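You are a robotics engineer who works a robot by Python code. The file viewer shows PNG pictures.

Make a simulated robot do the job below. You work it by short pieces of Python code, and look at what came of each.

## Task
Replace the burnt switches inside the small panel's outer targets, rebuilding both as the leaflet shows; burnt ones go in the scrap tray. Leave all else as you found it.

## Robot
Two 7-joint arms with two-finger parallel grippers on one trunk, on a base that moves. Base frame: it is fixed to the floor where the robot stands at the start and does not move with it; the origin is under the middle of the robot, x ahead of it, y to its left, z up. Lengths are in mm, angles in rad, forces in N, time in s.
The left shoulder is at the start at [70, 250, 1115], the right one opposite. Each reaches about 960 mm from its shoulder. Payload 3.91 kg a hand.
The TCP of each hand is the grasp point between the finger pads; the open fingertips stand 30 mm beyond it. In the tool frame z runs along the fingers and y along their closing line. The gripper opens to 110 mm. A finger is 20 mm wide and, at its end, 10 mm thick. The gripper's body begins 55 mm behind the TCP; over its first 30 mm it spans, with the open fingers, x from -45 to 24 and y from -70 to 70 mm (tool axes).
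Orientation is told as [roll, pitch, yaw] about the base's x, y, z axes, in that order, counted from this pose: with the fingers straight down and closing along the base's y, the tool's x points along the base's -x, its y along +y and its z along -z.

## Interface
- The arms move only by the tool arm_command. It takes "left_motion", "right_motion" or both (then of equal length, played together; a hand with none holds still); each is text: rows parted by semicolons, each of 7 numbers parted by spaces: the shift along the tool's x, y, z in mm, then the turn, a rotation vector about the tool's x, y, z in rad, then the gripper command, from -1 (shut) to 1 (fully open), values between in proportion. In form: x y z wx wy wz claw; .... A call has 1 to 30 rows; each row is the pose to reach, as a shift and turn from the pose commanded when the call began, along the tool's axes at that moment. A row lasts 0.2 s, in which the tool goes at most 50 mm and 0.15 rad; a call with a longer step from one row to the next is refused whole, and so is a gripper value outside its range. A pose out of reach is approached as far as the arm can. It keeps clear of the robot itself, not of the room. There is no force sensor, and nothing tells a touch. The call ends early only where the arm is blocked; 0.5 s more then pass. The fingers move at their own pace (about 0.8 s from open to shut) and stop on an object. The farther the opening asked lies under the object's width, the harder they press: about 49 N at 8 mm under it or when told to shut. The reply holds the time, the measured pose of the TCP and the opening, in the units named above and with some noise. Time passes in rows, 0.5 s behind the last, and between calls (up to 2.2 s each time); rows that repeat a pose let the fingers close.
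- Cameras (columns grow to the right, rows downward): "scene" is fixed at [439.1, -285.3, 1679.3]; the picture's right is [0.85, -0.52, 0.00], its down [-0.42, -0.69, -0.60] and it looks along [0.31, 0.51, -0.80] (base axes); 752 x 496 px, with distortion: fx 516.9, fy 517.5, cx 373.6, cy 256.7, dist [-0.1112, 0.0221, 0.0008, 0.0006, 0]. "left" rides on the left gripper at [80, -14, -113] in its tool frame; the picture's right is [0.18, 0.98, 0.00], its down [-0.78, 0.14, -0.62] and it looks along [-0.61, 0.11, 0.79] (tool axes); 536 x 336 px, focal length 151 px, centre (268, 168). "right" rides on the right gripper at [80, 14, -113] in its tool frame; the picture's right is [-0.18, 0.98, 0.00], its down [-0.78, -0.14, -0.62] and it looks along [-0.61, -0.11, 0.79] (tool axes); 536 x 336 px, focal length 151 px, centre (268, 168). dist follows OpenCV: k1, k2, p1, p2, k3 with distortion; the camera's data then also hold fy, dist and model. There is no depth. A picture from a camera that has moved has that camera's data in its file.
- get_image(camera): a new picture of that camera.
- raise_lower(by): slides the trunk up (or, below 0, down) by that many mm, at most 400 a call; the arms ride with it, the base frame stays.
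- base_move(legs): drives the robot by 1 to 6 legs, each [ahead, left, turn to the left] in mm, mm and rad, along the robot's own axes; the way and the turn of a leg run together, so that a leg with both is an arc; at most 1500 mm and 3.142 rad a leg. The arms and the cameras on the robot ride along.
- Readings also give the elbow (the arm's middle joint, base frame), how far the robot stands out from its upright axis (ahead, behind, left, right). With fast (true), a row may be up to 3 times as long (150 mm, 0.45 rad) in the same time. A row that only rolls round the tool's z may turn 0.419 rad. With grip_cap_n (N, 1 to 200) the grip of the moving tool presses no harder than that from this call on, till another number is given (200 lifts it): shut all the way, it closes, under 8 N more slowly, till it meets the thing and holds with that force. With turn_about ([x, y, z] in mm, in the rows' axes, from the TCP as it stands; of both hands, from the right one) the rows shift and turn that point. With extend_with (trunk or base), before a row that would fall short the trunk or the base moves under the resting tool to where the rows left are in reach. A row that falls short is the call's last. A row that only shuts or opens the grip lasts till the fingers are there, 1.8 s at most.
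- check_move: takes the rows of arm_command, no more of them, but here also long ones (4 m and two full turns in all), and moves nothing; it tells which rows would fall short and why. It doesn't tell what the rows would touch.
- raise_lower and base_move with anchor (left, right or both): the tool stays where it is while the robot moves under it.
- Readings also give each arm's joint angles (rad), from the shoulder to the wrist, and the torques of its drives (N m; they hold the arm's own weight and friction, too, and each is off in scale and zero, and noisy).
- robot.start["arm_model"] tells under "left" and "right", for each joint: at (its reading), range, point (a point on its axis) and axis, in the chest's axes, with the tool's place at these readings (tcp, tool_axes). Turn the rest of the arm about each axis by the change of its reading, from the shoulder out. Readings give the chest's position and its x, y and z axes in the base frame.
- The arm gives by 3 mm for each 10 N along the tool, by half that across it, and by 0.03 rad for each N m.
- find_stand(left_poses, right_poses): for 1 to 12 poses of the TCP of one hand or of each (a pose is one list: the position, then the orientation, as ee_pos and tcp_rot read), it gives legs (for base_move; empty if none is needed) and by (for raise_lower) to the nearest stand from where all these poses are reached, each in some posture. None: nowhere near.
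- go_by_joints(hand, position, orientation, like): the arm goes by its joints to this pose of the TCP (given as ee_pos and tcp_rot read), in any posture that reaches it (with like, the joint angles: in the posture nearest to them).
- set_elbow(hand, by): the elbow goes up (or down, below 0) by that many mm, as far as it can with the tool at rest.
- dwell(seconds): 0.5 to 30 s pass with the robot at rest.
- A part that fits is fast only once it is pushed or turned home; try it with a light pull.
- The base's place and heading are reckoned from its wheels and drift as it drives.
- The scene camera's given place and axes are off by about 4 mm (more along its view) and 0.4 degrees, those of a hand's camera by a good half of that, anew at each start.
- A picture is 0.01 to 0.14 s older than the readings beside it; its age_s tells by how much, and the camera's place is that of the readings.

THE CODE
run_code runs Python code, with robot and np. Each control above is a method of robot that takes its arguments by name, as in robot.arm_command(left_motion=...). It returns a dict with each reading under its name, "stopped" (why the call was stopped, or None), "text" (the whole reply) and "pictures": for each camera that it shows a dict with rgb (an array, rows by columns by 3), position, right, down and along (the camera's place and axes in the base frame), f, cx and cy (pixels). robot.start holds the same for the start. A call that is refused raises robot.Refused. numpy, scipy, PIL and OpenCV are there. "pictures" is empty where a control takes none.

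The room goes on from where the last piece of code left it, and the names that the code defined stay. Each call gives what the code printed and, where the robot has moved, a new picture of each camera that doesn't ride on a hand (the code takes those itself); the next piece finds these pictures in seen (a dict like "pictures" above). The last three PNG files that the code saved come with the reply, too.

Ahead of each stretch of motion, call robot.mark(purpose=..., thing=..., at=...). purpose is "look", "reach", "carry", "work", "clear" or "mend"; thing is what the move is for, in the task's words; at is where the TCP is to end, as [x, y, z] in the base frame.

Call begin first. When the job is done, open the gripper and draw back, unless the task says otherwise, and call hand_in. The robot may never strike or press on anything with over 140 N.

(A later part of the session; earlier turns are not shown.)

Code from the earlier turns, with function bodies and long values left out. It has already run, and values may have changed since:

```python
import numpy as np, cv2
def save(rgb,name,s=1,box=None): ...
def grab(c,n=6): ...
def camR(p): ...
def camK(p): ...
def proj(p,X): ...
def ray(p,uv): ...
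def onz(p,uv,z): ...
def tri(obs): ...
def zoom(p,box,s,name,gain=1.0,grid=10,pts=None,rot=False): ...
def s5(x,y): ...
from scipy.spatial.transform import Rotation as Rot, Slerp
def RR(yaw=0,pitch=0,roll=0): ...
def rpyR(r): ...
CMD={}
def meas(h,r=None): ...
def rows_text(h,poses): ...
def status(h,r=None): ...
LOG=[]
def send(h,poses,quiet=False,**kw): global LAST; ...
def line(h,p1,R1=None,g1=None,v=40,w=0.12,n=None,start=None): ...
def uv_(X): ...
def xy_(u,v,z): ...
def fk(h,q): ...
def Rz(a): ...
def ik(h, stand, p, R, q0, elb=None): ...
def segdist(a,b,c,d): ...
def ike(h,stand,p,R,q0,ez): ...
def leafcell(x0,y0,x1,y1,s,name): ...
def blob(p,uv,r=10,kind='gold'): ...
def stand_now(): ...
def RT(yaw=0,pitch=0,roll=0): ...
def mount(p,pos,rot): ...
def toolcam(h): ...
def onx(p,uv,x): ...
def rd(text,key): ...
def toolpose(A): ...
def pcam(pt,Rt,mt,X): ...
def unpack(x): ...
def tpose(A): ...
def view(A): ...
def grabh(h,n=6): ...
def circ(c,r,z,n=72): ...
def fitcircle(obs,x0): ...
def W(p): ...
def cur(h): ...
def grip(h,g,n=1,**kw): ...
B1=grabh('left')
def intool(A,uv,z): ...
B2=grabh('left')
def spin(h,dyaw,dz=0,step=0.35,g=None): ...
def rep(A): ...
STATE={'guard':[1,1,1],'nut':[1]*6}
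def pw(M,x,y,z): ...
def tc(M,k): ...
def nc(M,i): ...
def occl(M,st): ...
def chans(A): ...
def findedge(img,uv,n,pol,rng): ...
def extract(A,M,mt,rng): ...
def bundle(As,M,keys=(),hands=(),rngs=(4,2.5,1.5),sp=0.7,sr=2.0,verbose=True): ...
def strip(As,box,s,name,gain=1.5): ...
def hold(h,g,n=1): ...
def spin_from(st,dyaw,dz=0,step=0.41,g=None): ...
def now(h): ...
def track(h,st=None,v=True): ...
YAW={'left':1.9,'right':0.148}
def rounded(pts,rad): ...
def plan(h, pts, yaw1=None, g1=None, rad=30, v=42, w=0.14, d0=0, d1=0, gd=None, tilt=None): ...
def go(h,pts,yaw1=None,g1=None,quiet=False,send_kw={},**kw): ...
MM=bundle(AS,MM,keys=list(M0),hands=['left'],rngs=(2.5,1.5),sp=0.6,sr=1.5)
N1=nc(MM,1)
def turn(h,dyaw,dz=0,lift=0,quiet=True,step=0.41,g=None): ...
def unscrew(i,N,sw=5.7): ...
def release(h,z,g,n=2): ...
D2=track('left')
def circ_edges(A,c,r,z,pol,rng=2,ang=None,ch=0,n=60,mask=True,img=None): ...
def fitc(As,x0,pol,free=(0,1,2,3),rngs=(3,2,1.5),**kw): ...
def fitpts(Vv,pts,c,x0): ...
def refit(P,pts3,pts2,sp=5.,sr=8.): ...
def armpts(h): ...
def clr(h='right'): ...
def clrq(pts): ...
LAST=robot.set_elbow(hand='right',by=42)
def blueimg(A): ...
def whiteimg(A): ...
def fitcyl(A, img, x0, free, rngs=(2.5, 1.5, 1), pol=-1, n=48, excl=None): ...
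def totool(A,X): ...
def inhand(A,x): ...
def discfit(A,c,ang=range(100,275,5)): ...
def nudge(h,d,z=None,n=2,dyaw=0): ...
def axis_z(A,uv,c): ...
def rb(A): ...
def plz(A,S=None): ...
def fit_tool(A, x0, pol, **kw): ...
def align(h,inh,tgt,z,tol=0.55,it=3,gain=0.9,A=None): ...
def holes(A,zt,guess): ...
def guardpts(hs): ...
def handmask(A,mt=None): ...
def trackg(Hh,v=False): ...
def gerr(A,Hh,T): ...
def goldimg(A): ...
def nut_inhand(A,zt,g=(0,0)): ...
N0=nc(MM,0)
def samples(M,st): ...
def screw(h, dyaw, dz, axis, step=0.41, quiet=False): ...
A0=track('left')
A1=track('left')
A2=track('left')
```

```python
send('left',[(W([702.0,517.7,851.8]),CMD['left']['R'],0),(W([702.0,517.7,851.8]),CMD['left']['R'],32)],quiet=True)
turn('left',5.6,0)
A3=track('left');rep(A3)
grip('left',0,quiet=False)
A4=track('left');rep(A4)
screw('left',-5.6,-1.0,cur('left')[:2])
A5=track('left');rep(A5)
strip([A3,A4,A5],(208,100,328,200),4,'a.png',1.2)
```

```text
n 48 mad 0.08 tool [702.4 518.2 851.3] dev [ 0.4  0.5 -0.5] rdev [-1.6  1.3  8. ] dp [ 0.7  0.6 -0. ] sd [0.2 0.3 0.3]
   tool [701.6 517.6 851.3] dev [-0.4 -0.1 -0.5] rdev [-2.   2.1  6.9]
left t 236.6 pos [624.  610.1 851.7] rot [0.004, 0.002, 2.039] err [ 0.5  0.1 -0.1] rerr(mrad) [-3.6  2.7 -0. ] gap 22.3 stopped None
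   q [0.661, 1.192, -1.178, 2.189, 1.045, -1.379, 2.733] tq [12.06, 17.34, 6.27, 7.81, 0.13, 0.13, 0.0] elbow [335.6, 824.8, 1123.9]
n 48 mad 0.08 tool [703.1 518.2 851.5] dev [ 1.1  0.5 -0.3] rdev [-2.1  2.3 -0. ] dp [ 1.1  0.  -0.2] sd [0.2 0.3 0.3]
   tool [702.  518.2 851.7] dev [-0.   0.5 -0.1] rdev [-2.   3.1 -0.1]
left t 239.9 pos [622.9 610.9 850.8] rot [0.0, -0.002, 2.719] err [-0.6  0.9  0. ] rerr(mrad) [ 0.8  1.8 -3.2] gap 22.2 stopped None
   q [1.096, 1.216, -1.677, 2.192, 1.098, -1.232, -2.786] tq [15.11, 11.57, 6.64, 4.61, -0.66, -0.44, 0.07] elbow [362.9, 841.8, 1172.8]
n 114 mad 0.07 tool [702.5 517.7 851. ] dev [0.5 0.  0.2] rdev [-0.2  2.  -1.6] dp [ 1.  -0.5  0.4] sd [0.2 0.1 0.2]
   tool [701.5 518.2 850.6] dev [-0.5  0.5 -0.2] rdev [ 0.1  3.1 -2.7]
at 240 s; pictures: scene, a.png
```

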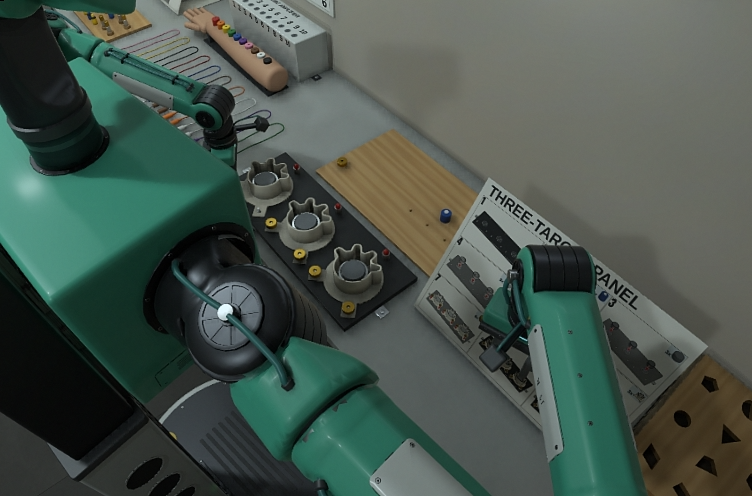

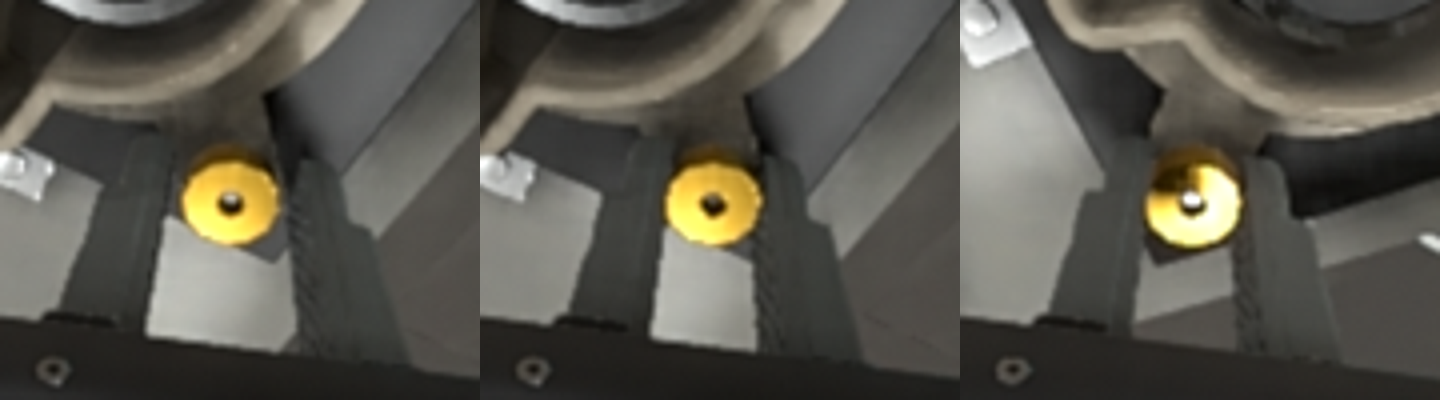

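```python
def stroke(N,sw,z=851.0,a=None,cap=None):
    c=cur('left')
    grip('left',32,quiet=True);turn('left',sw,z-c[2])
    kw={} if cap is None else dict(grip_cap_n=cap)
    grip('left',0,quiet=True,**kw)
    a=sw if a is None else a
    screw('left',-a,-1.1*a/(2*np.pi),cur('left')[:2])
stroke(N0,5.6)
A6=track('left');rep(A6)
strip([A5,A6],(208,100,328,200),5,'a.png',1.0)
```

```text
left t 247.5 pos [624.  610.4 850.1] rot [0.0, 0.0, 2.72] err [0.5 0.4 0.1] rerr(mrad) [ 0.   0.  -2.2] gap 22.2 stopped None
   q [1.08, 1.215, -1.669, 2.189, 1.086, -1.23, -2.782] tq [14.44, 12.22, 6.6, 5.43, -0.39, 0.0, 0.05] elbow [364.0, 839.6, 1175.6]
n 115 mad 0.07 tool [702.1 517.8 850.8] dev [0.1 0.1 0.7] rdev [ 1.  -1.  -0.6] dp [ 0.5 -0.2  0.3] sd [0.2 0.1 0.2]
   tool [701.6 518.  850.5] dev [-0.4  0.3  0.5] rdev [ 1.2 -0.1 -0.7]
at 248 s; pictures: scene, a.png
```

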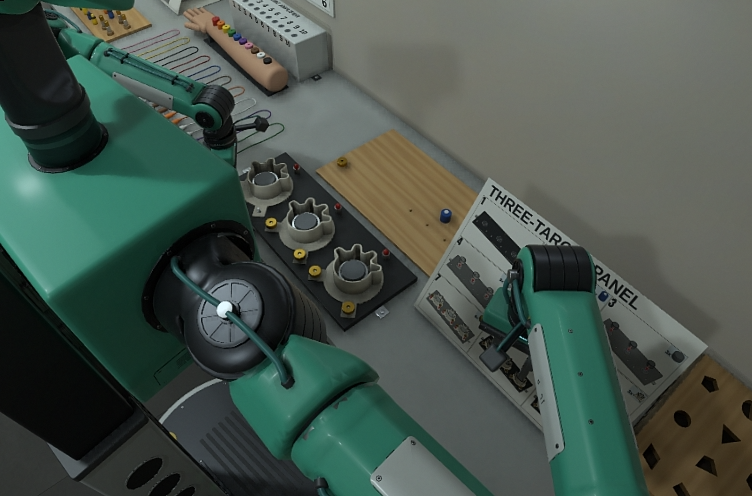

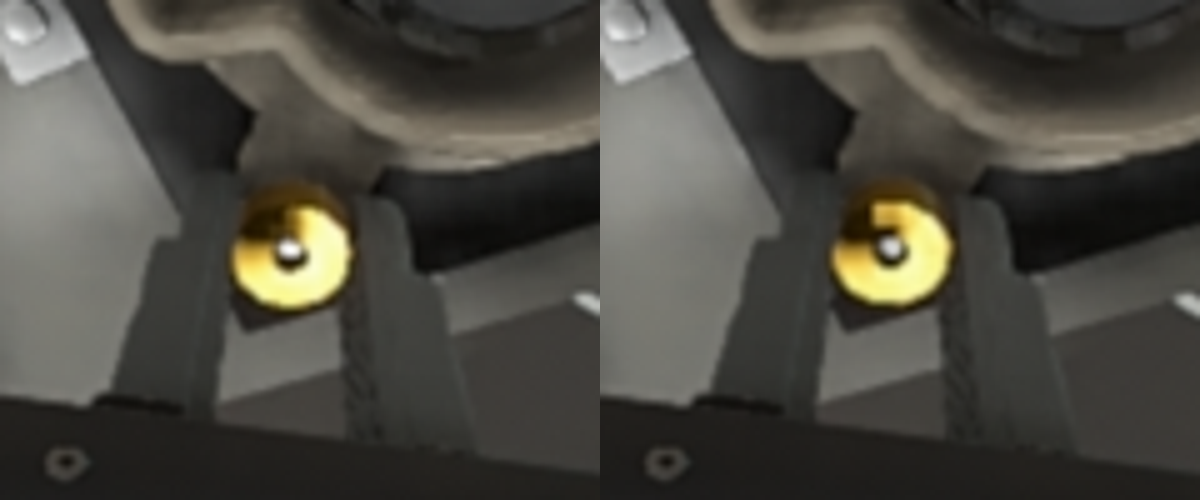

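```python
import re
for i,t in enumerate(LOG[:60]):
    print(i,t[:420].replace('\n',' ') if i==0 else '', end='')
    break
print()
print(LOG[-1])
```

```text
0 time_s: 2.4 left_ee_pos: [599.5, 600.2, 1031.9] left_tcp_rot: [-0.001, -0.001, 0.0] left_finger_gap: 60.1 left_joint angles: [-0.688, 2.149, 0.443, 1.297, 2.086, -1.395, 0.0] left_joint torques: [20.19, 21.25, 6.87, -5.84, 0.01, 0.1, 0.02] left_elbow: [224.5, 580.1, 1277.9] right_ee_pos: [423.2, 30.5, 1074.1] right_tcp_rot: [-0.001, 0.004, 0.0] right_finger_gap: 110.2 right_joint angles: [1.587, 0.202, -1.169, 1.932,
time_s: 247.5
left_ee_pos: [624.0, 610.4, 850.1]
left_tcp_rot: [0.0, 0.0, 2.72]
left_finger_gap: 22.2
left_joint angles: [1.08, 1.215, -1.669, 2.189, 1.086, -1.23, -2.782]
left_joint torques: [14.44, 12.22, 6.6, 5.43, -0.39, 0.0, 0.05]
left_elbow: [364.0, 839.6, 1175.6]
right_ee_pos: [782.2, -122.1, 1030.1]
right_tcp_rot: [0.003, 0.003, 0.434]
right_finger_gap: 36.4
right_joint angles: [1.906, 1.695, -1.984, 2.393, -1.656, 1.546, -2.583]
right_joint torques: [6.8, -3.69, 3.53, 0.28, -0.21, -0.08, 0.03]
right_elbow: [562.1, -422.6, 1231.8]
left joints allow a turn about the tool's z of: [0.175, -5.934]
trunk travel left (down, up): [-683.0, 257.0]
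robot x, y, heading: [337.0, 188.4, 0.289]
stands out: [490.0, 290.0, 691.0, 725.0]
chest position: [340.9, 188.8, 1249.2]
chest axes: [[0.9591, 0.2829, -0.0022], [-0.2829, 0.9591, 0.0003], [0.0022, 0.0003, 1.0]]
at 248 s; pictures: none, as the robot has not moved
```

```python
def parse(t):
    d={}
    for l in t.split('\n'):
        if ': ' in l:
            k,v=l.split(': ',1)
            try:d[k]=eval(v)
            except: d[k]=v
    return d
for i,t in enumerate(LOG[:45]):
    d=parse(t)
    try: print(i,d['time_s'],d['left_ee_pos'],d['left_tcp_rot'],d['left_finger_gap'],d['left_joint angles'][6],d['left_joint torques'][6])
    except Exception as e: print(i,'?')
```

```text
0 2.4 [599.5, 600.2, 1031.9] [-0.001, -0.001, 0.0] 60.1 0.0 0.02
1 17.0 [617.1, 609.5, 951.2] [-0.004, 0.003, -1.555] 44.9 -0.747 -0.01
2 20.6 [618.4, 608.6, 903.0] [0.003, -0.001, -2.96] 33.6 -2.115 0.05
3 22.7 [622.2, 609.1, 850.1] [0.003, -0.002, 2.723] 33.6 -2.688 0.06
4 23.2 [622.7, 610.7, 849.7] [-0.002, -0.003, 2.724] 23.1 -2.681 -0.06
5 24.8 [623.8, 609.7, 849.8] [-0.001, 0.001, -2.059] 21.9 -1.208 0.07
6 26.3 [625.4, 609.4, 850.0] [0.002, -0.002, -0.559] 21.9 0.269 0.02
7 28.0 [623.5, 611.3, 851.5] [0.0, -0.003, 2.04] 21.9 2.822 -0.02
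8 29.0 [623.6, 611.3, 851.5] [0.001, -0.004, 2.043] 21.9 2.824 -0.06
9 29.7 [623.6, 611.3, 851.5] [0.002, -0.004, 2.039] 21.9 2.822 0.07
10 30.4 [623.9, 609.3, 850.4] [0.0, 0.005, 2.038] 31.8 2.82 -0.01
11 33.8 [624.1, 611.4, 851.1] [0.005, 0.0, 2.62] 31.8 -2.798 -0.01
12 34.3 [623.0, 610.7, 851.7] [-0.001, 0.0, 2.62] 23.2 -2.787 -0.03
13 36.5 [624.7, 609.3, 851.7] [0.0, -0.007, -0.807] 22.1 0.019 0.05
14 38.3 [623.1, 611.1, 852.5] [-0.001, -0.003, 2.045] 22.1 2.833 0.03
15 38.8 [623.1, 611.1, 852.5] [0.001, -0.003, 2.047] 22.1 2.834 0.07
16 39.2 [623.1, 611.1, 852.5] [-0.001, -0.003, 2.047] 22.1 2.831 -0.05
17 39.8 [621.8, 608.8, 852.6] [0.001, -0.002, 2.039] 32.1 2.826 -0.02
18 43.1 [622.0, 610.2, 852.9] [0.001, -0.002, 2.621] 32.1 -2.782 0.01
19 43.6 [622.6, 610.5, 851.4] [0.001, -0.002, 2.621] 23.1 -2.784 0.0
20 45.3 [624.4, 609.7, 854.1] [0.0, -0.006, -1.521] 22.0 -0.682 0.0
21 47.7 [623.9, 610.4, 853.1] [-0.003, -0.005, 2.047] 22.0 2.84 -0.01
22 48.2 [623.9, 610.3, 853.0] [-0.002, -0.006, 2.048] 22.0 2.838 0.03
23 49.0 [623.6, 608.9, 853.6] [0.0, -0.003, 2.04] 32.1 2.833 -0.02
24 52.3 [624.1, 610.2, 853.8] [0.002, -0.004, 2.616] 32.1 -2.789 -0.01
25 52.8 [623.9, 610.6, 853.6] [0.004, -0.004, 2.624] 23.4 -2.78 0.06
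26 54.8 [624.3, 608.4, 853.5] [0.0, -0.002, -1.065] 22.0 -0.229 0.06
27 56.8 [624.9, 610.5, 859.9] [0.002, -0.004, 2.047] 22.0 2.836 -0.06
28 59.6 [839.4, 533.3, 867.0] [0.004, 0.002, -0.458] 22.0 0.312 -0.04
29 60.6 [839.7, 535.8, 844.1] [0.003, 0.0, -0.458] 22.0 0.298 0.0
30 61.5 [838.4, 535.7, 842.1] [-0.001, -0.002, -0.459] 32.2 0.3 -0.01
31 65.0 [638.3, 499.5, 872.0] [0.004, 0.003, 2.27] 32.2 -2.791 0.07
32 65.9 [636.5, 499.3, 849.1] [0.003, 0.004, 2.275] 32.2 -2.779 -0.03
33 66.4 [639.8, 500.6, 849.2] [-0.006, 0.002, 2.275] 23.3 -2.773 0.01
34 69.7 [639.6, 501.7, 851.2] [0.002, 0.004, 1.695] 22.1 2.653 0.04
35 70.4 [637.9, 499.9, 849.7] [0.002, 0.005, 1.688] 32.1 2.649 -0.02
36 73.6 [637.4, 499.6, 849.9] [0.005, -0.003, 2.267] 32.1 -2.787 0.04
37 74.1 [637.8, 500.5, 849.9] [0.003, -0.003, 2.267] 23.4 -2.791 -0.06
38 77.4 [638.3, 500.8, 851.8] [0.002, -0.001, 1.691] 22.0 2.653 0.05
39 78.1 [638.7, 499.7, 852.1] [0.002, 0.001, 1.693] 32.2 2.656 -0.05
40 81.4 [637.9, 499.1, 852.4] [0.003, -0.003, 2.27] 32.2 -2.787 0.05
41 81.9 [639.5, 499.8, 851.4] [0.001, -0.001, 2.27] 23.4 -2.789 -0.02
42 85.2 [638.6, 500.5, 852.8] [0.001, 0.0, 1.686] 22.1 2.653 0.04
43 85.9 [638.0, 500.1, 852.2] [0.002, 0.001, 1.686] 31.9 2.653 0.04
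44 89.3 [636.6, 499.5, 853.0] [0.002, -0.001, 2.274] 31.9 -2.787 -0.05
at 248 s; pictures: none, as the robot has not moved
```

```python
def rerr(h='left'):
    p,R=meas(h);return 1000*Rot.from_matrix(R@CMD[h]['R'].T).as_rotvec()[2]
def tq7(h='left'): return LAST[h+'_joint torques'][6]
stroke(N0,5.6,a=2.4,cap=35)
for k in range(4):
    if abs(tq7())>0.25: break
    screw('left',-0.8,-0.14,cur('left')[:2],quiet=True);print(round(YAW['left'],2),tq7(),rerr().round(1),LAST['left_ee_pos'],LAST['left_finger_gap'],LAST['stopped'])
A7=track('left');rep(A7)
strip([A6,A7],(208,100,328,200),5,'a.png',1.0)
```

```text
left t 253.5 pos [624.6 609.5 851.3] rot [0.002, 0.001, -0.359] err [ 1.1 -0.5  0.7] rerr(mrad) [2.2 0.2 2. ] gap 22.3 stopped None
   q [0.86, 1.213, -1.408, 2.192, 1.065, -1.309, 0.379] tq [12.78, 14.52, 6.31, 5.07, -0.58, -0.45, 0.02] elbow [348.0, 834.9, 1147.7]
-1.3 -0.2 0.0 [623.4, 609.7, 851.5] 23.7 None
-2.1 -0.23 5.0 [622.8, 609.5, 850.3] 23.8 None
-2.9 -0.18 4.0 [622.5, 608.7, 850.5] 23.8 None
-3.7 -0.14 5.8 [623.3, 609.3, 848.6] 23.8 None
n 114 mad 0.06 tool [702.6 517.5 849.9] dev [ 0.6 -0.2 -0.1] rdev [ 3.9 -1.4  7.8] dp [0.8 0.3 0.6] sd [0.2 0.1 0.2]
   tool [701.8 517.3 849.3] dev [-0.2 -0.4 -0.7] rdev [ 3.  -0.5  5.2]
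at 257 s; pictures: scene, a.png
```

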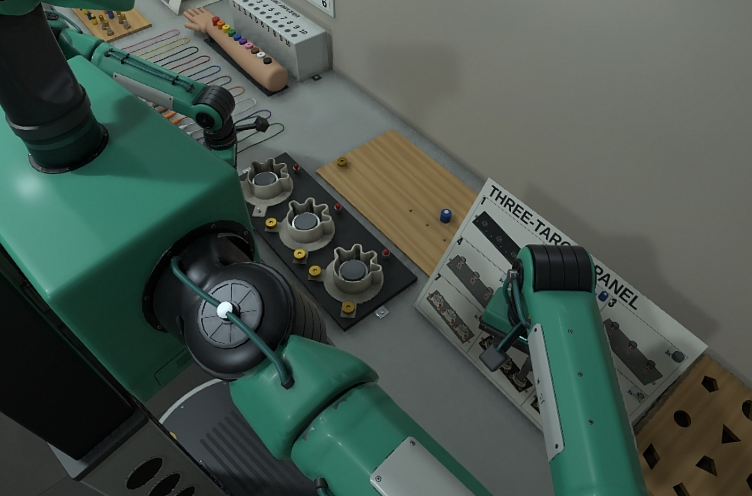

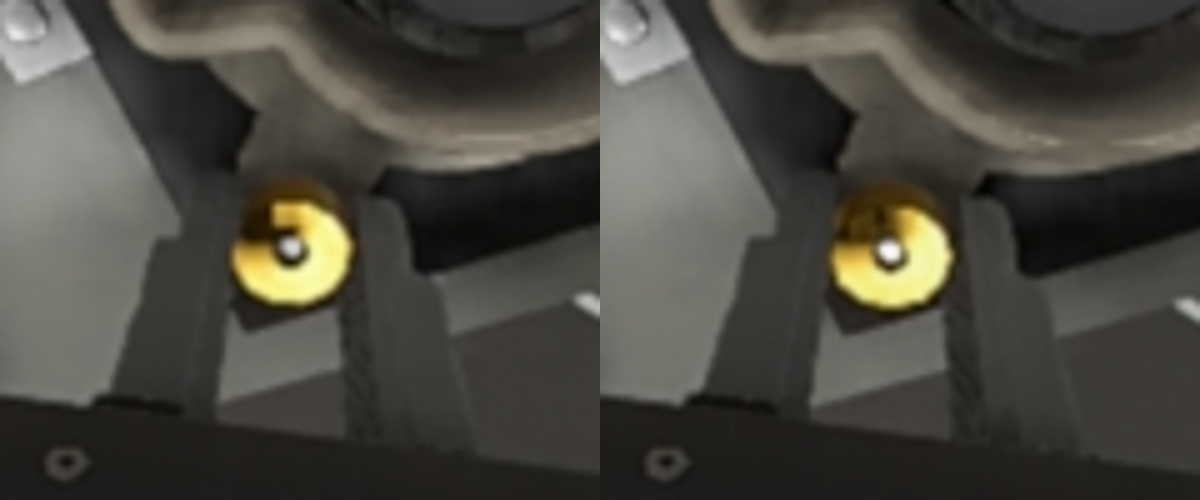

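```python
r=robot.get_image(camera='left');print({k:v for k,v in r.items() if k not in('pictures','text')})
for k,v in list(globals().items()):
    if isinstance(v,dict) and 'rgb' in v and 'hand' in v and v['hand']=='left':
        p,R=toolpose(v)
        if p[2]<875: print(k,p.round(1),round(np.arctan2(-R[0,1],R[1,1]),2),v['gap'])
```

```text
{'stopped': None, 'taken': ''}
A1 [701.9 517.2 851.5] 2.58 22.1
A2 [701.9 517.2 851.5] 2.58 22.1
A3 [701.6 517.6 851.3] 1.91 32.2
A [703.2 517.5 860.7] 1.9 22.1
B1 [700.6 517.1 850. ] 2.58 33.6
B2 [700.8 518.6 849.4] 2.58 23.1
B3 [702.4 516.4 849.6] -2.2 21.9
B4 [703.3 516.7 850.2] -0.7 21.9
B5 [701.5 518.5 851.1] 1.9 21.9
B6 [701.8 519.  851.1] 1.9 21.9
B7 [701.6 519.4 850.4] 2.48 31.8
B8 [702.6 516.5 851.4] -0.95 22.1
B9 [701.6 519.  852.7] 1.91 22.1
B10 [701.6 519.  852.7] 1.91 22.1
B11 [700.9 518.9 851.6] 2.48 23.1
B12 [701.9 516.4 853.7] -1.66 22.0
B13 [701.6 518.1 853.3] 1.91 22.0
B14 [703.3 516.1 854.2] -1.2 22.0
B15 [702.3 518.1 860. ] 1.91 22.0
C1 [904.7 412.5 867.2] -0.6 22.0
C2 [905.8 414.  843.6] -0.6 22.0
C3 [904.9 414.4 842. ] -0.6 32.2
C4 [701.2 406.2 872.2] 2.13 32.2
C5 [699.3 406.7 849.2] 2.14 32.2
C6 [701.3 408.4 859.2] 1.55 22.1
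D1 [943.8 415.2 843.5] -0.6 22.1
D2 [944.4 415.7 845.7] -0.6 34.0
D4 [757.7 471.  858.6] -0.01 109.5
D5 [757.4 472.  859. ] -0.01 96.5
D6 [757.7 471.  865.7] -0.01 96.5
D7 [1009.4  310.2  854.6] -0.01 96.5
D8 [1009.9  310.4  854.6] -0.01 96.5
D9 [1009.7  309.1  854. ] -0.01 109.8
E2 [756.3 460.4 849.2] 2.43 72.0
E3 [756.8 461.7 854.3] 2.44 56.9
E5 [1024.8  403.3  844.3] -1.57 56.8
E6 [1024.9  404.2  843.2] -1.57 69.4
F2 [756.7 461.8 856.8] -1.57 64.2
F3 [756.9 462.  856.7] -1.57 48.9
F4 [756.6 461.4 861.9] -1.57 48.9
K2 [755.8 461.6 861.8] -1.57 48.9
K3 [757.3 460.5 856.9] -1.57 48.9
L1 [1025.5  404.4  847.6] -1.57 73.6
L2 [1024.9  404.2  847.9] -1.57 56.6
L6 [758.3 461.4 851.2] 2.43 56.6
M2 [1011.   309.7  852.9] -0.01 108.9
M3 [1010.9  309.9  853.2] -0.01 96.2
M5 [757.6 471.2 873.9] -0.01 96.2
M6 [759.6 470.9 865.9] -0.01 96.2
M7 [760.2 470.5 856.5] -0.01 96.2
O1 [905.5 414.9 867.9] 0.49 35.4
O2 [904.8 413.9 843.4] 0.5 35.4
O3 [905.2 414.  843.6] 0.5 23.6
O4 [702.  518.3 871. ] 1.9 0.0
O5 [890.3 423.4 865.4] 0.6 38.0
O6 [889.1 425.3 842.1] 0.6 38.0
O7 [889.4 424.8 841.6] 0.6 22.1
O8 [889.7 427.2 861.3] 0.6 22.1
O9 [703.2 518.7 868. ] 1.9 22.1
O10 [703.6 517.5 866.9] 1.9 22.1
O11 [703.2 517.5 860.7] 1.9 22.1
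B15b [702.3 518.1 860. ] 1.91 22.0
O12 [702.1 517.3 853. ] 1.9 22.1
O13 [702.1 517.3 852.9] 1.9 22.1
O14 [701.9 517.5 851.6] -0.9 22.1
A0 [701.9 517.5 851.6] -0.9 22.1
A4 [702.  518.2 851.7] 1.9 22.3
A5 [701.5 518.2 850.6] 2.58 22.2
A6 [701.6 518.  850.5] 2.58 22.2
A7 [701.8 517.3 849.3] 2.59 23.8
at 257 s; pictures: none, as the robot has not moved
```

```python
for A in (B1,B2):
    A['st']={'guard':[1,1,1],'nut':[2,1,1,1,1,1]};bundle([A],MM,verbose=True)
for nm in ['B1','B2','A1','A5','A6','A7']:
    A=globals()[nm];p,R=tpose(A);yv=R[:2,1]
    x,m,E=fitcyl(A,goldimg(A),[*N0,833,824,11.6],(0,1),excl=lambda d:np.abs(d@yv)<0.8)
    uv=proj(view(A),[x[:3]])[0]
    print(nm,p.round(2),x.round(2),round(m,2),'z',np.round(axis_z(A,uv,N0),2))
strip([B1,B2,A6,A7],(238,125,298,175),6,'a.png',1.0)
```

```text
n 148 mad 0.10 tool [700.2 517.1 850. ] dev [-1.7 -0.4  1. ] rdev [-2.5  3.  -0.3] dp [-0.4 -0.1 -0. ] sd [0.2 0.1 0.2]
n 147 mad 0.08 tool [701.3 518.3 849.9] dev [-0.6  0.8  0.9] rdev [3.4 0.1 1.7] dp [ 0.5 -0.4  0.5] sd [0.2 0.1 0.2]
B1 [700.2 517.1 850. ] [701.4 518.2 833.  824.   11.6] 0.19 z [834.7   0.2]
B2 [701.3 518.3 849.9] [702.7 519.  833.  824.   11.6] 0.32 z [833.3   1.6]
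A1 [702.5 517.7 851.8] [702.3 518.1 833.  824.   11.6] 0.14 z [833.2   0.5]
A5 [702.5 517.7 851. ] [699.6 519.2 833.  824.   11.6] 0.19 z [837.7   0.5]
A6 [702.1 517.8 850.8] [700.  516.8 833.  824.   11.6] 0.28 z [835.8   1.6]
A7 [702.6 517.5 849.9] [700.4 518.1 833.  824.   11.6] 0.56 z [836.    0.2]
at 257 s; pictures: a.png
```

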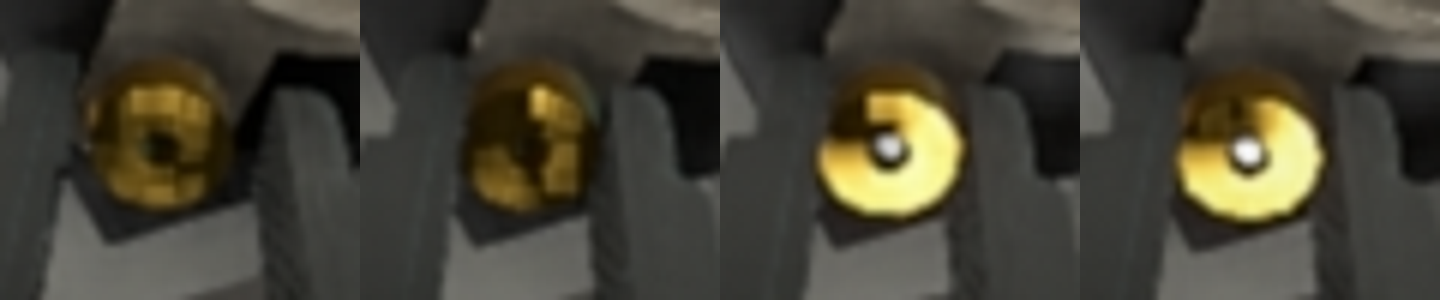

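```python
c=CMD['left']
rows=[(c['p'],c['R'],0)]+[(c['p'],Rz(-a)@c['R'],0) for a in (0.05,0.1,0.14)]
send('left',rows,grip_cap_n=200);YAW['left']-=0.14
A8=track('left');rep(A8)
strip([A7,A8],(238,125,298,175),8,'a.png',1.0)
```

```text
left t 258.1 pos [623.6 610.4 849.5] rot [-0.004, -0.003, 2.588] err [ 0.1  0.4 -0.5] rerr(mrad) [5.  0.4 5.8] gap 23.7 stopped None
   q [1.091, 1.213, -1.681, 2.19, 1.084, -1.232, -2.909] tq [13.87, 9.16, 5.71, 7.79, 0.35, 0.63, -0.1] elbow [364.9, 838.9, 1173.2]
n 106 mad 0.08 tool [702.2 518.2 850. ] dev [ 0.2  0.5 -0. ] rdev [6.1 1.2 8.6] dp [ 0.1 -0.2 -0. ] sd [0.2 0.2 0.2]
   tool [702.1 518.4 850. ] dev [ 0.1  0.7 -0. ] rdev [4.8 1.4 5.7]
at 258 s; pictures: scene, a.png
```

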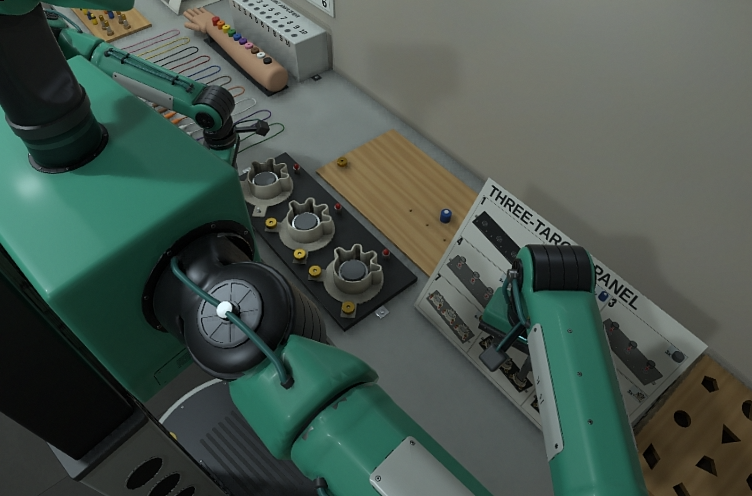

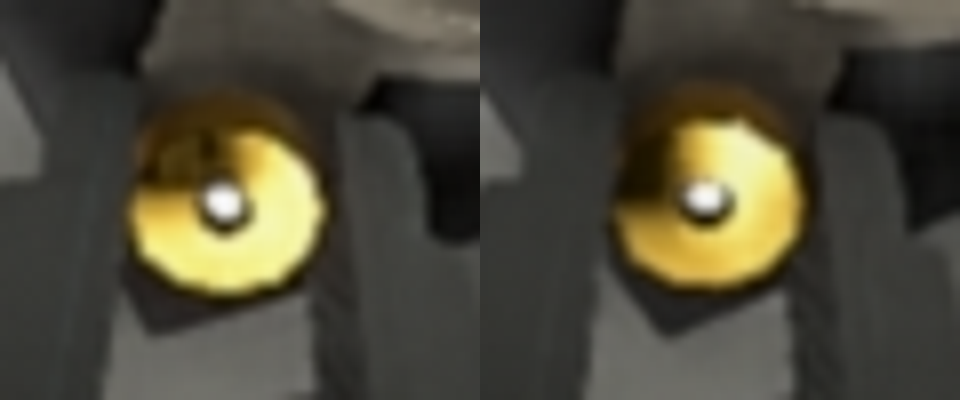

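```python
robot.mark(purpose='clear',thing='outer nut of the left target',at=W([*N0,915]).tolist())
grip('left',34,quiet=True)
STATE['nut'][0]=1
robot.mark(purpose='reach',thing='inner nut of the left target, on the board',at=W([944.8,415.3,841]).tolist())
c=cur('left')
go('left',[(c[0],c[1],918),(944.8,415.3,918),(944.8,415.3,866)],yaw1=-0.6,g1=36,d0=50,d1=25,w=0.28,gd=(60,200))
P1=grabh('left',4);rep(P1)
p,R=tpose(P1)
x,m,E=fitcyl(P1,goldimg(P1),[944.8,415.3,823,814,11.6],(0,1));print(x,m)
xD,mD,ED=fitcyl(D2,goldimg(D2),[944.8,415.3,823,814,11.6],(0,1));print(xD,mD)
zoom(P1,(188,80,348,200),6,'a.png',1.2,pts=E)
```

```text
left t 262.2 pos [880.7 541.2 865.6] rot [-0.004, 0.003, -0.458] err [ 2.6 -1.  -0.4] rerr(mrad) [-2.3  4.5  3. ] gap 35.8 stopped None
   q [1.091, 0.604, -1.356, 1.527, 1.185, -1.487, 0.152] tq [27.09, 5.4, 7.68, 5.04, -0.21, 0.21, -0.03] elbow [563.1, 736.9, 1098.7]
   tool [947.1 413.4 865.5] dev [ 2.3 -1.9 -0.5] rdev [-2.1  4.2  2.1]
[944.5 415.4 823.  814.   11.6] 0.27922980177057344
[944.9 415.7 823.  814.   11.6] 0.26350392103792686
at 262 s; pictures: scene, a.png
```

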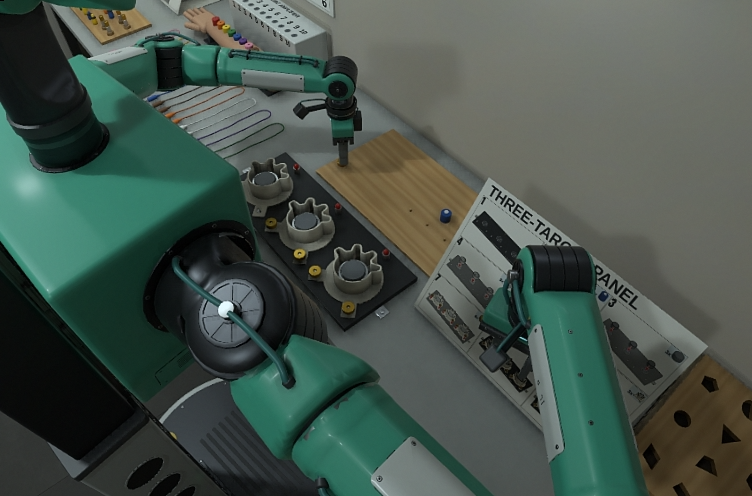

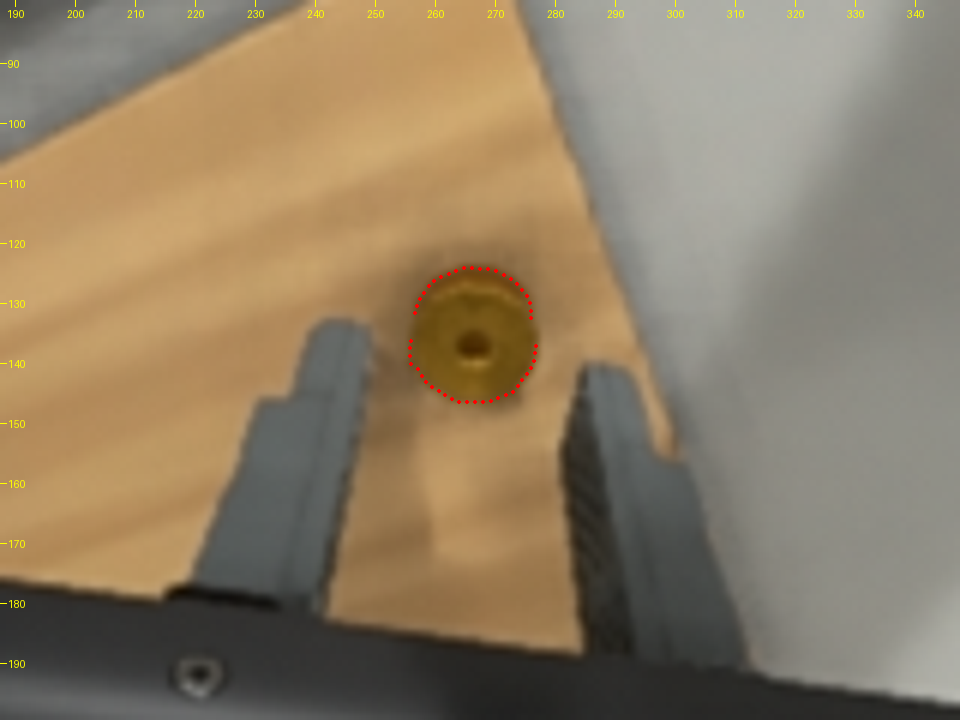

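```python
nudge('left',(-1.5,1.2),841.0,n=3)
P2=grabh('left',4);rep(P2)
p,R=tpose(P2);e=np.array([944.6,415.5])-p[:2];print(e)
if np.linalg.norm(e)<2.0:
    grip('left',0,n=2)
    P3=grabh('left',4);rep(P3);print(nut_inhand(P3,18.5)[:2])
    strip([P2,P3],(218,110,318,190),6,'a.png',1.2)
```

```text
tool [945.6 414.3 840.4] dev [ 2.3 -2.2 -0.6] rdev [-1.2  4.1  1.5]
[-1.   1.2]
left t 263.9 pos [880.1 542.4 840.8] rot [-0.002, 0.003, -0.459] err [ 3.6 -0.8 -0.2] rerr(mrad) [-0.5  3.6  2. ] gap 21.8 stopped None
   q [1.058, 0.597, -1.367, 1.501, 1.159, -1.45, 0.138] tq [27.83, 6.41, 7.56, 5.71, -0.16, 0.13, 0.03] elbow [563.4, 729.5, 1086.5]
   tool [946.  414.5 840.5] dev [ 2.7 -2.  -0.5] rdev [-1.   4.8  1.4]
(array([ 0.1,  0.4, 18.5]), np.float64(0.31202911172117176))
at 264 s; pictures: scene, a.png
```

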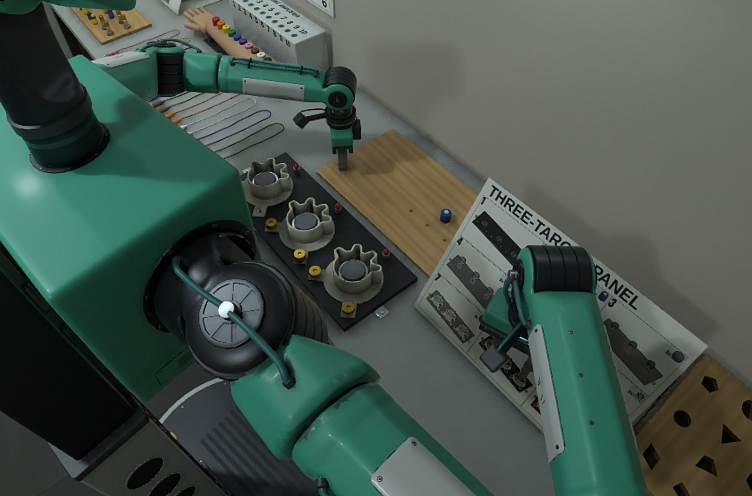

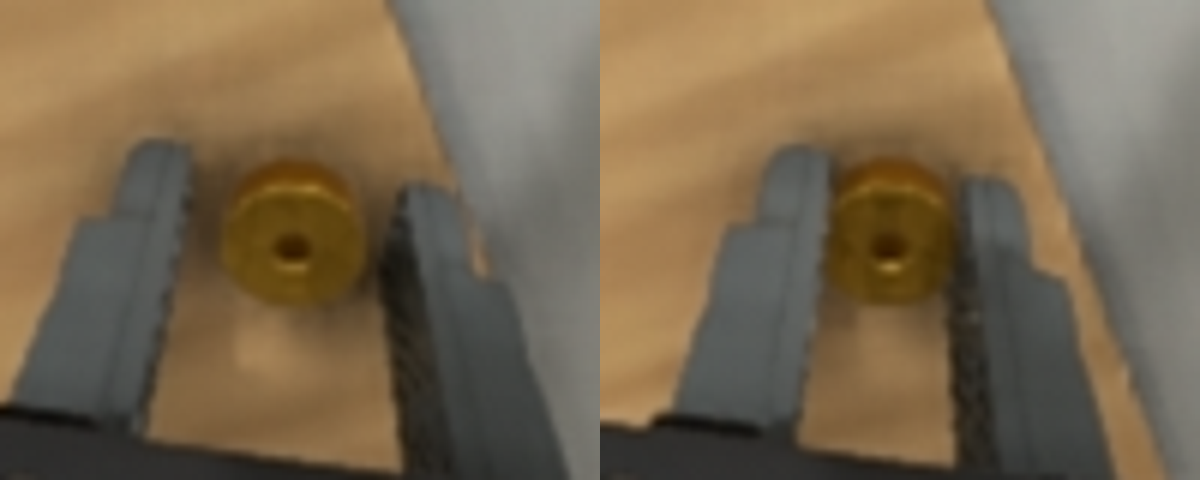

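```python
robot.mark(purpose='carry',thing='inner nut of the left target, to its stud',at=W([*N1,851]).tolist())
c=cur('left')
go('left',[(c[0],c[1],918),(N1[0],N1[1],918),(N1[0],N1[1],864)],yaw1=1.55,d0=35,d1=45,w=0.2)
P4=track('left');rep(P4)
inh,m,E=nut_inhand(P4,17.5);print(inh,m,inhand(P4,inh),N1)
zoom(P4,(188,80,348,200),6,'a.png',1.2,pts=np.r_[E,proj(view(P4),[[*N1,828.5],[*N1,817.6]])])
```

```text
left t 267.3 pos [637.1 497.9 862.7] rot [-0.002, -0.001, 1.688] err [-1.1 -2.5 -1.3] rerr(mrad) [ 1.2 -1.9 -1. ] gap 21.8 stopped None
   q [0.663, 0.92, -1.185, 2.276, 0.937, -1.613, 2.635] tq [14.78, 12.26, 5.51, 8.84, -0.16, 0.25, 0.02] elbow [404.5, 790.7, 1051.8]
n 113 mad 0.10 tool [700.3 404.7 863.1] dev [-1.  -2.4 -0.9] rdev [ 0.7 -3.  -0.6] dp [ 0.9 -0.4  0.1] sd [0.2 0.1 0.3]
   tool [699.5 405.1 863. ] dev [-1.9 -2.  -1. ] rdev [ 1.7 -0.9 -1. ]
[ 0.5  0.6 17.5] 0.35923011450887987 [699.8 404.2 845.6] [701.4 407.1]
at 267 s; pictures: scene, a.png
```

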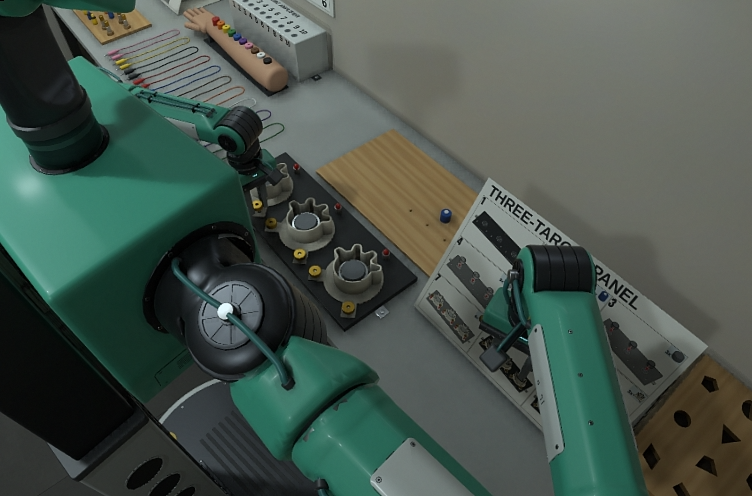

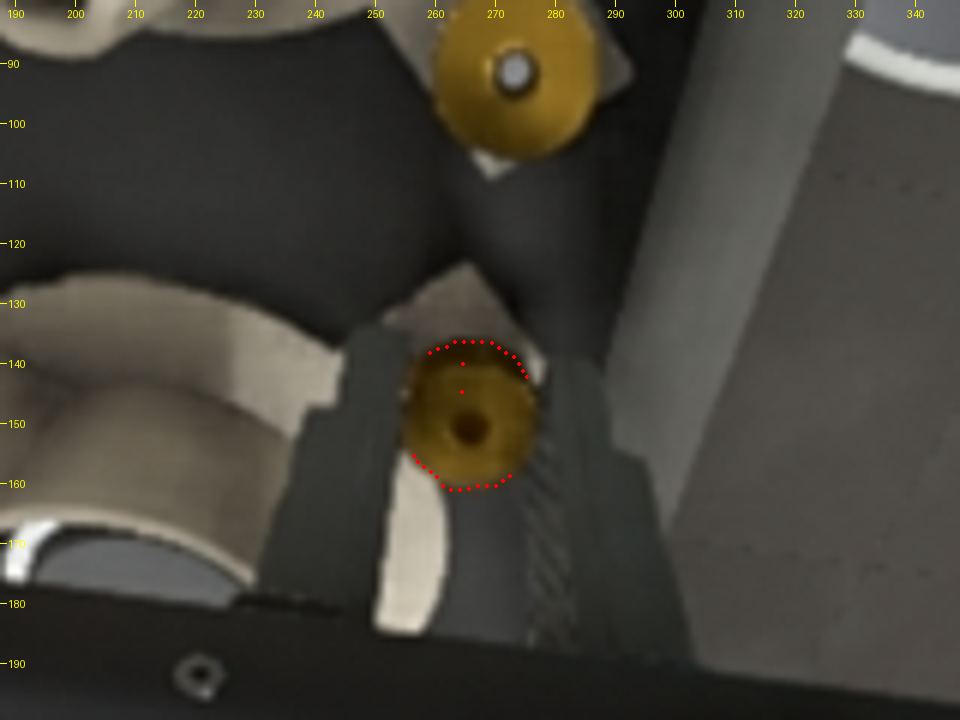

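```python
inh1=np.array([0.3,0.5,24.0])
P5=align('left',inh1,N1,863.5,tol=0.6,it=2,gain=0.8,A=P4);rep(P5)
zoom(P5,(188,80,348,200),6,'a.png',1.2,pts=proj(view(P5),[[*N1,828.5],[*N1,817.6]]))
```

```text
off [1.5 2.7] z 839.1
   off [-0.4 -1.1] z 838.8
   off [-0.  -0.8] z 839.1
   tool [701.6 408.9 862.7] dev [-0.6  0.6 -0.8] rdev [ 1.2 -1.3 -1.2]
at 268 s; pictures: scene, a.png
```

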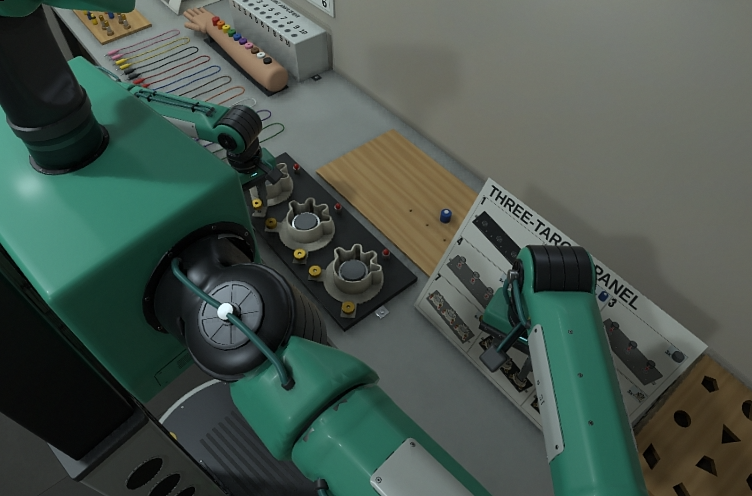

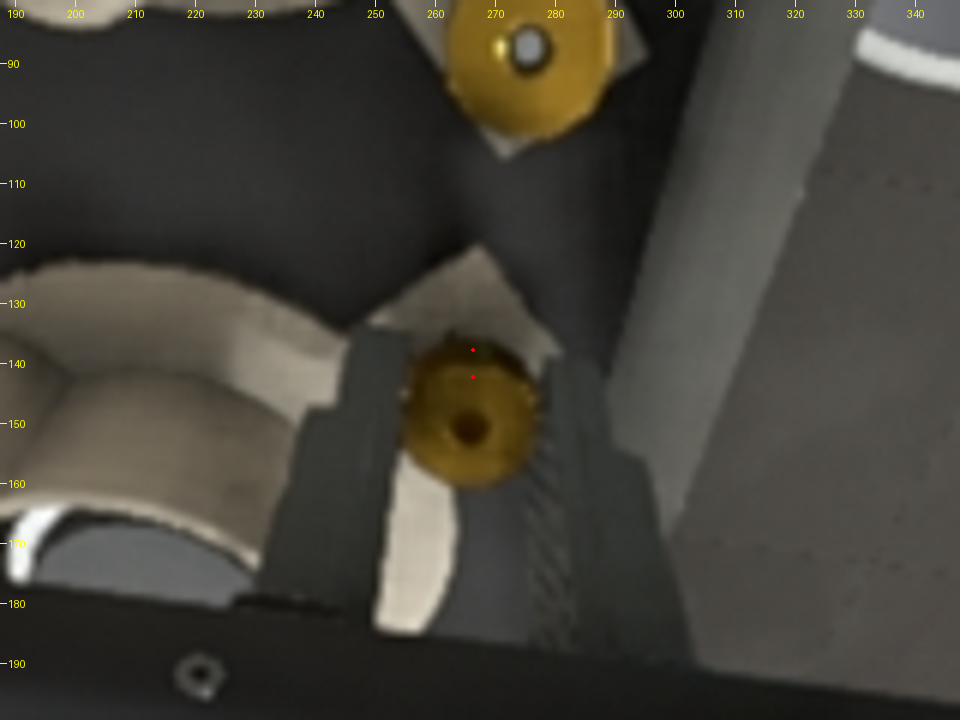

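```python
nudge('left',(0,-0.5),856.0,n=2);status('left')
P6=track('left');rep(P6)
if tpose(P6)[0][2]<857.5:
    nudge('left',(0,0),849.3,n=2);status('left')
    P7=track('left');rep(P7)
    print(nut_inhand(P7,17.5)[:2])
    strip([P5,P6,P7],(228,115,308,185),6,'a.png',1.5)
```

```text
left t 269.1 pos [637.8 502.3 856.7] rot [-0.002, -0.001, 1.688] err [-1.1  1.1  0.7] rerr(mrad) [ 1.2 -1.9 -1. ] gap 21.8 stopped None
   q [0.654, 0.923, -1.187, 2.26, 0.927, -1.597, 2.621] tq [14.92, 12.02, 5.87, 8.16, -0.19, 0.17, 0.01] elbow [401.5, 788.2, 1047.6]
n 115 mad 0.10 tool [701.8 407.3 856.2] dev [-0.4 -0.5  0.2] rdev [ 0.2 -3.2 -0.8] dp [ 0.6 -1.3 -0.4] sd [0.2 0.1 0.2]
   tool [701.2 408.6 856.6] dev [-1.   0.8  0.6] rdev [ 0.9 -1.9 -0.9]
left t 269.8 pos [639.1 501.7 852.4] rot [-0.002, -0.001, 1.688] err [0.2 0.5 3.1] rerr(mrad) [ 1.2 -1.9 -1. ] gap 21.8 stopped None
   q [0.648, 0.922, -1.19, 2.251, 0.916, -1.588, 2.616] tq [11.31, 11.18, 4.07, 6.82, -0.19, 0.72, 0.04] elbow [400.6, 790.0, 1045.2]
n 112 mad 0.10 tool [702.2 407.6 852. ] dev [ 0.  -0.2  2.7] rdev [ 0.2 -3.5 -0.9] dp [ 0.6 -0.4 -0.1] sd [0.2 0.1 0.2]
   tool [701.6 408.1 852.1] dev [-0.6  0.3  2.8] rdev [ 0.3 -1.7 -1.5]
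(array([ 0.6,  0.5, 17.5]), np.float64(0.30883677452127856))
at 270 s; pictures: scene, a.png
```

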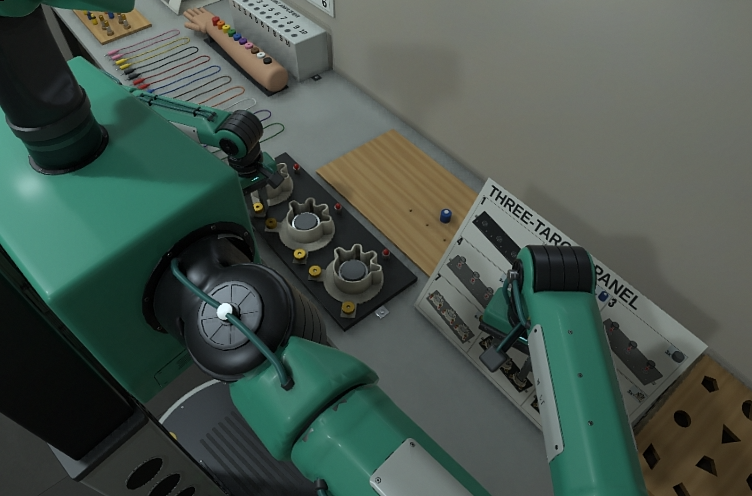

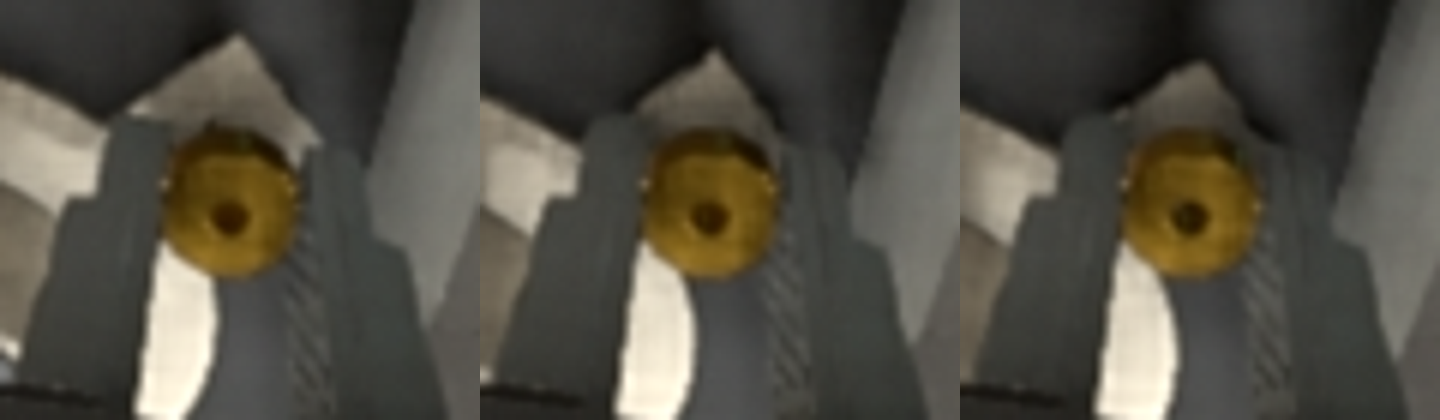

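```python
SW=7*np.pi/4
def brief(tag=''):
    print(tag,'yaw %.2f'%YAW['left'],'tq',tq7(),'rerr %.1f'%rerr(),'gap',LAST['left_finger_gap'],'z',LAST['left_ee_pos'][2],'cmd z %.1f'%cur('left')[2],'j7',LAST['left_joint angles'][6],LAST['stopped'])
def bound(): return LAST['left_finger_gap']>22.7 or tq7()<-0.17 or LAST['stopped']
def regrip(N,z,sw=SW):
    # open, wind back (recentring on the way), shut
    c=cur('left');R=CMD['left']['R']
    send('left',[(W([c[0],c[1],z]),R,32)],quiet=True);turn('left',sw,0);grip('left',0,quiet=True)
def cw(a,dz=None):
    screw('left',-a,-1.1*a/(2*np.pi) if dz is None else dz,cur('left')[:2],quiet=True);brief()
robot.mark(purpose='work',thing='inner nut of the left target, screw on',at=W([*N1,850]).tolist())
cw(SW,-0.3)
Q1=track('left');rep(Q1)
```

```text
yaw -3.95 tq -0.08 rerr -0.4 gap 21.8 z 850.7 cmd z 849.0 j7 -2.623 None
n 143 mad 0.12 tool [701.3 407.6 851.4] dev [-0.9 -0.2  2.4] rdev [4.1 0.9 1.3] dp [ 1.2 -0.5  0.4] sd [0.1 0.1 0.2]
   tool [700.1 408.1 851. ] dev [-2.1  0.2  2. ] rdev [2.6 2.6 0.2]
at 273 s; pictures: scene
```

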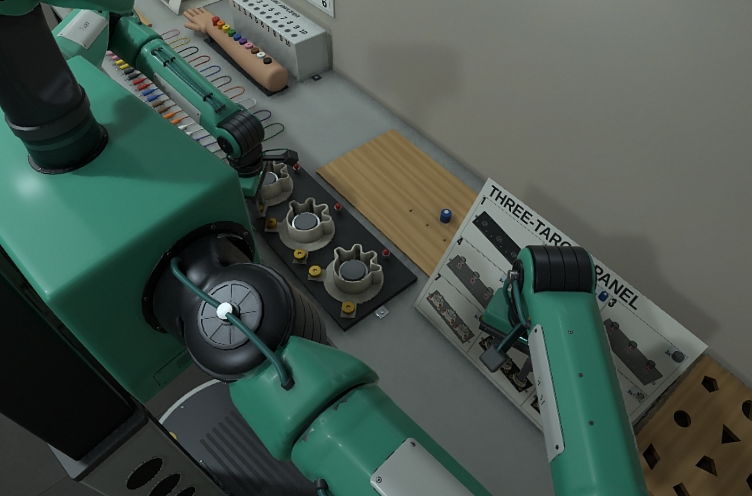

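```python
CMD['left']['p']=CMD['left']['p']  # unchanged
def finish_nut(N,z=851.0,first=2.4,done=SW):
    tot=done
    for k in range(2):
        regrip(N,z);cw(SW);tot+=SW
        if bound(): print('bound early',tot);return tot
    regrip(N,z);cw(first);tot+=first
    used=first
    while not bound() and used<SW-0.3:
        cw(0.45);tot+=0.45;used+=0.45
    print('total',tot,'bound',bool(bound()));return tot
finish_nut(N1)
Q2=track('left');rep(Q2)
strip([Q1,Q2],(228,115,308,185),6,'a.png',1.3)
```

```text
yaw -3.95 tq -0.05 rerr -6.4 gap 22.1 z 850.6 cmd z 850.0 j7 -2.63 None
 yaw -3.95 tq -0.02 rerr -3.4 gap 21.8 z 850.3 cmd z 850.0 j7 -2.627 None
 yaw -0.85 tq -0.12 rerr -4.0 gap 22.2 z 850.4 cmd z 850.6 j7 0.34 None
 yaw -1.30 tq -0.4 rerr 13.0 gap 22.2 z 850.4 cmd z 850.5 j7 -0.079 None
total 19.343361431346413 bound True
n 63 mad 0.12 tool [701.7 407.1 850.3] dev [-0.5 -0.7 -0.2] rdev [-0.8  0.  12.9] dp [ 0.3 -0.1 -0.2] sd [0.2 0.2 0.3]
   tool [701.4 407.2 850.5] dev [-0.8 -0.6  0. ] rdev [ 0.1  0.8 13.3]
at 296 s; pictures: scene, a.png
```

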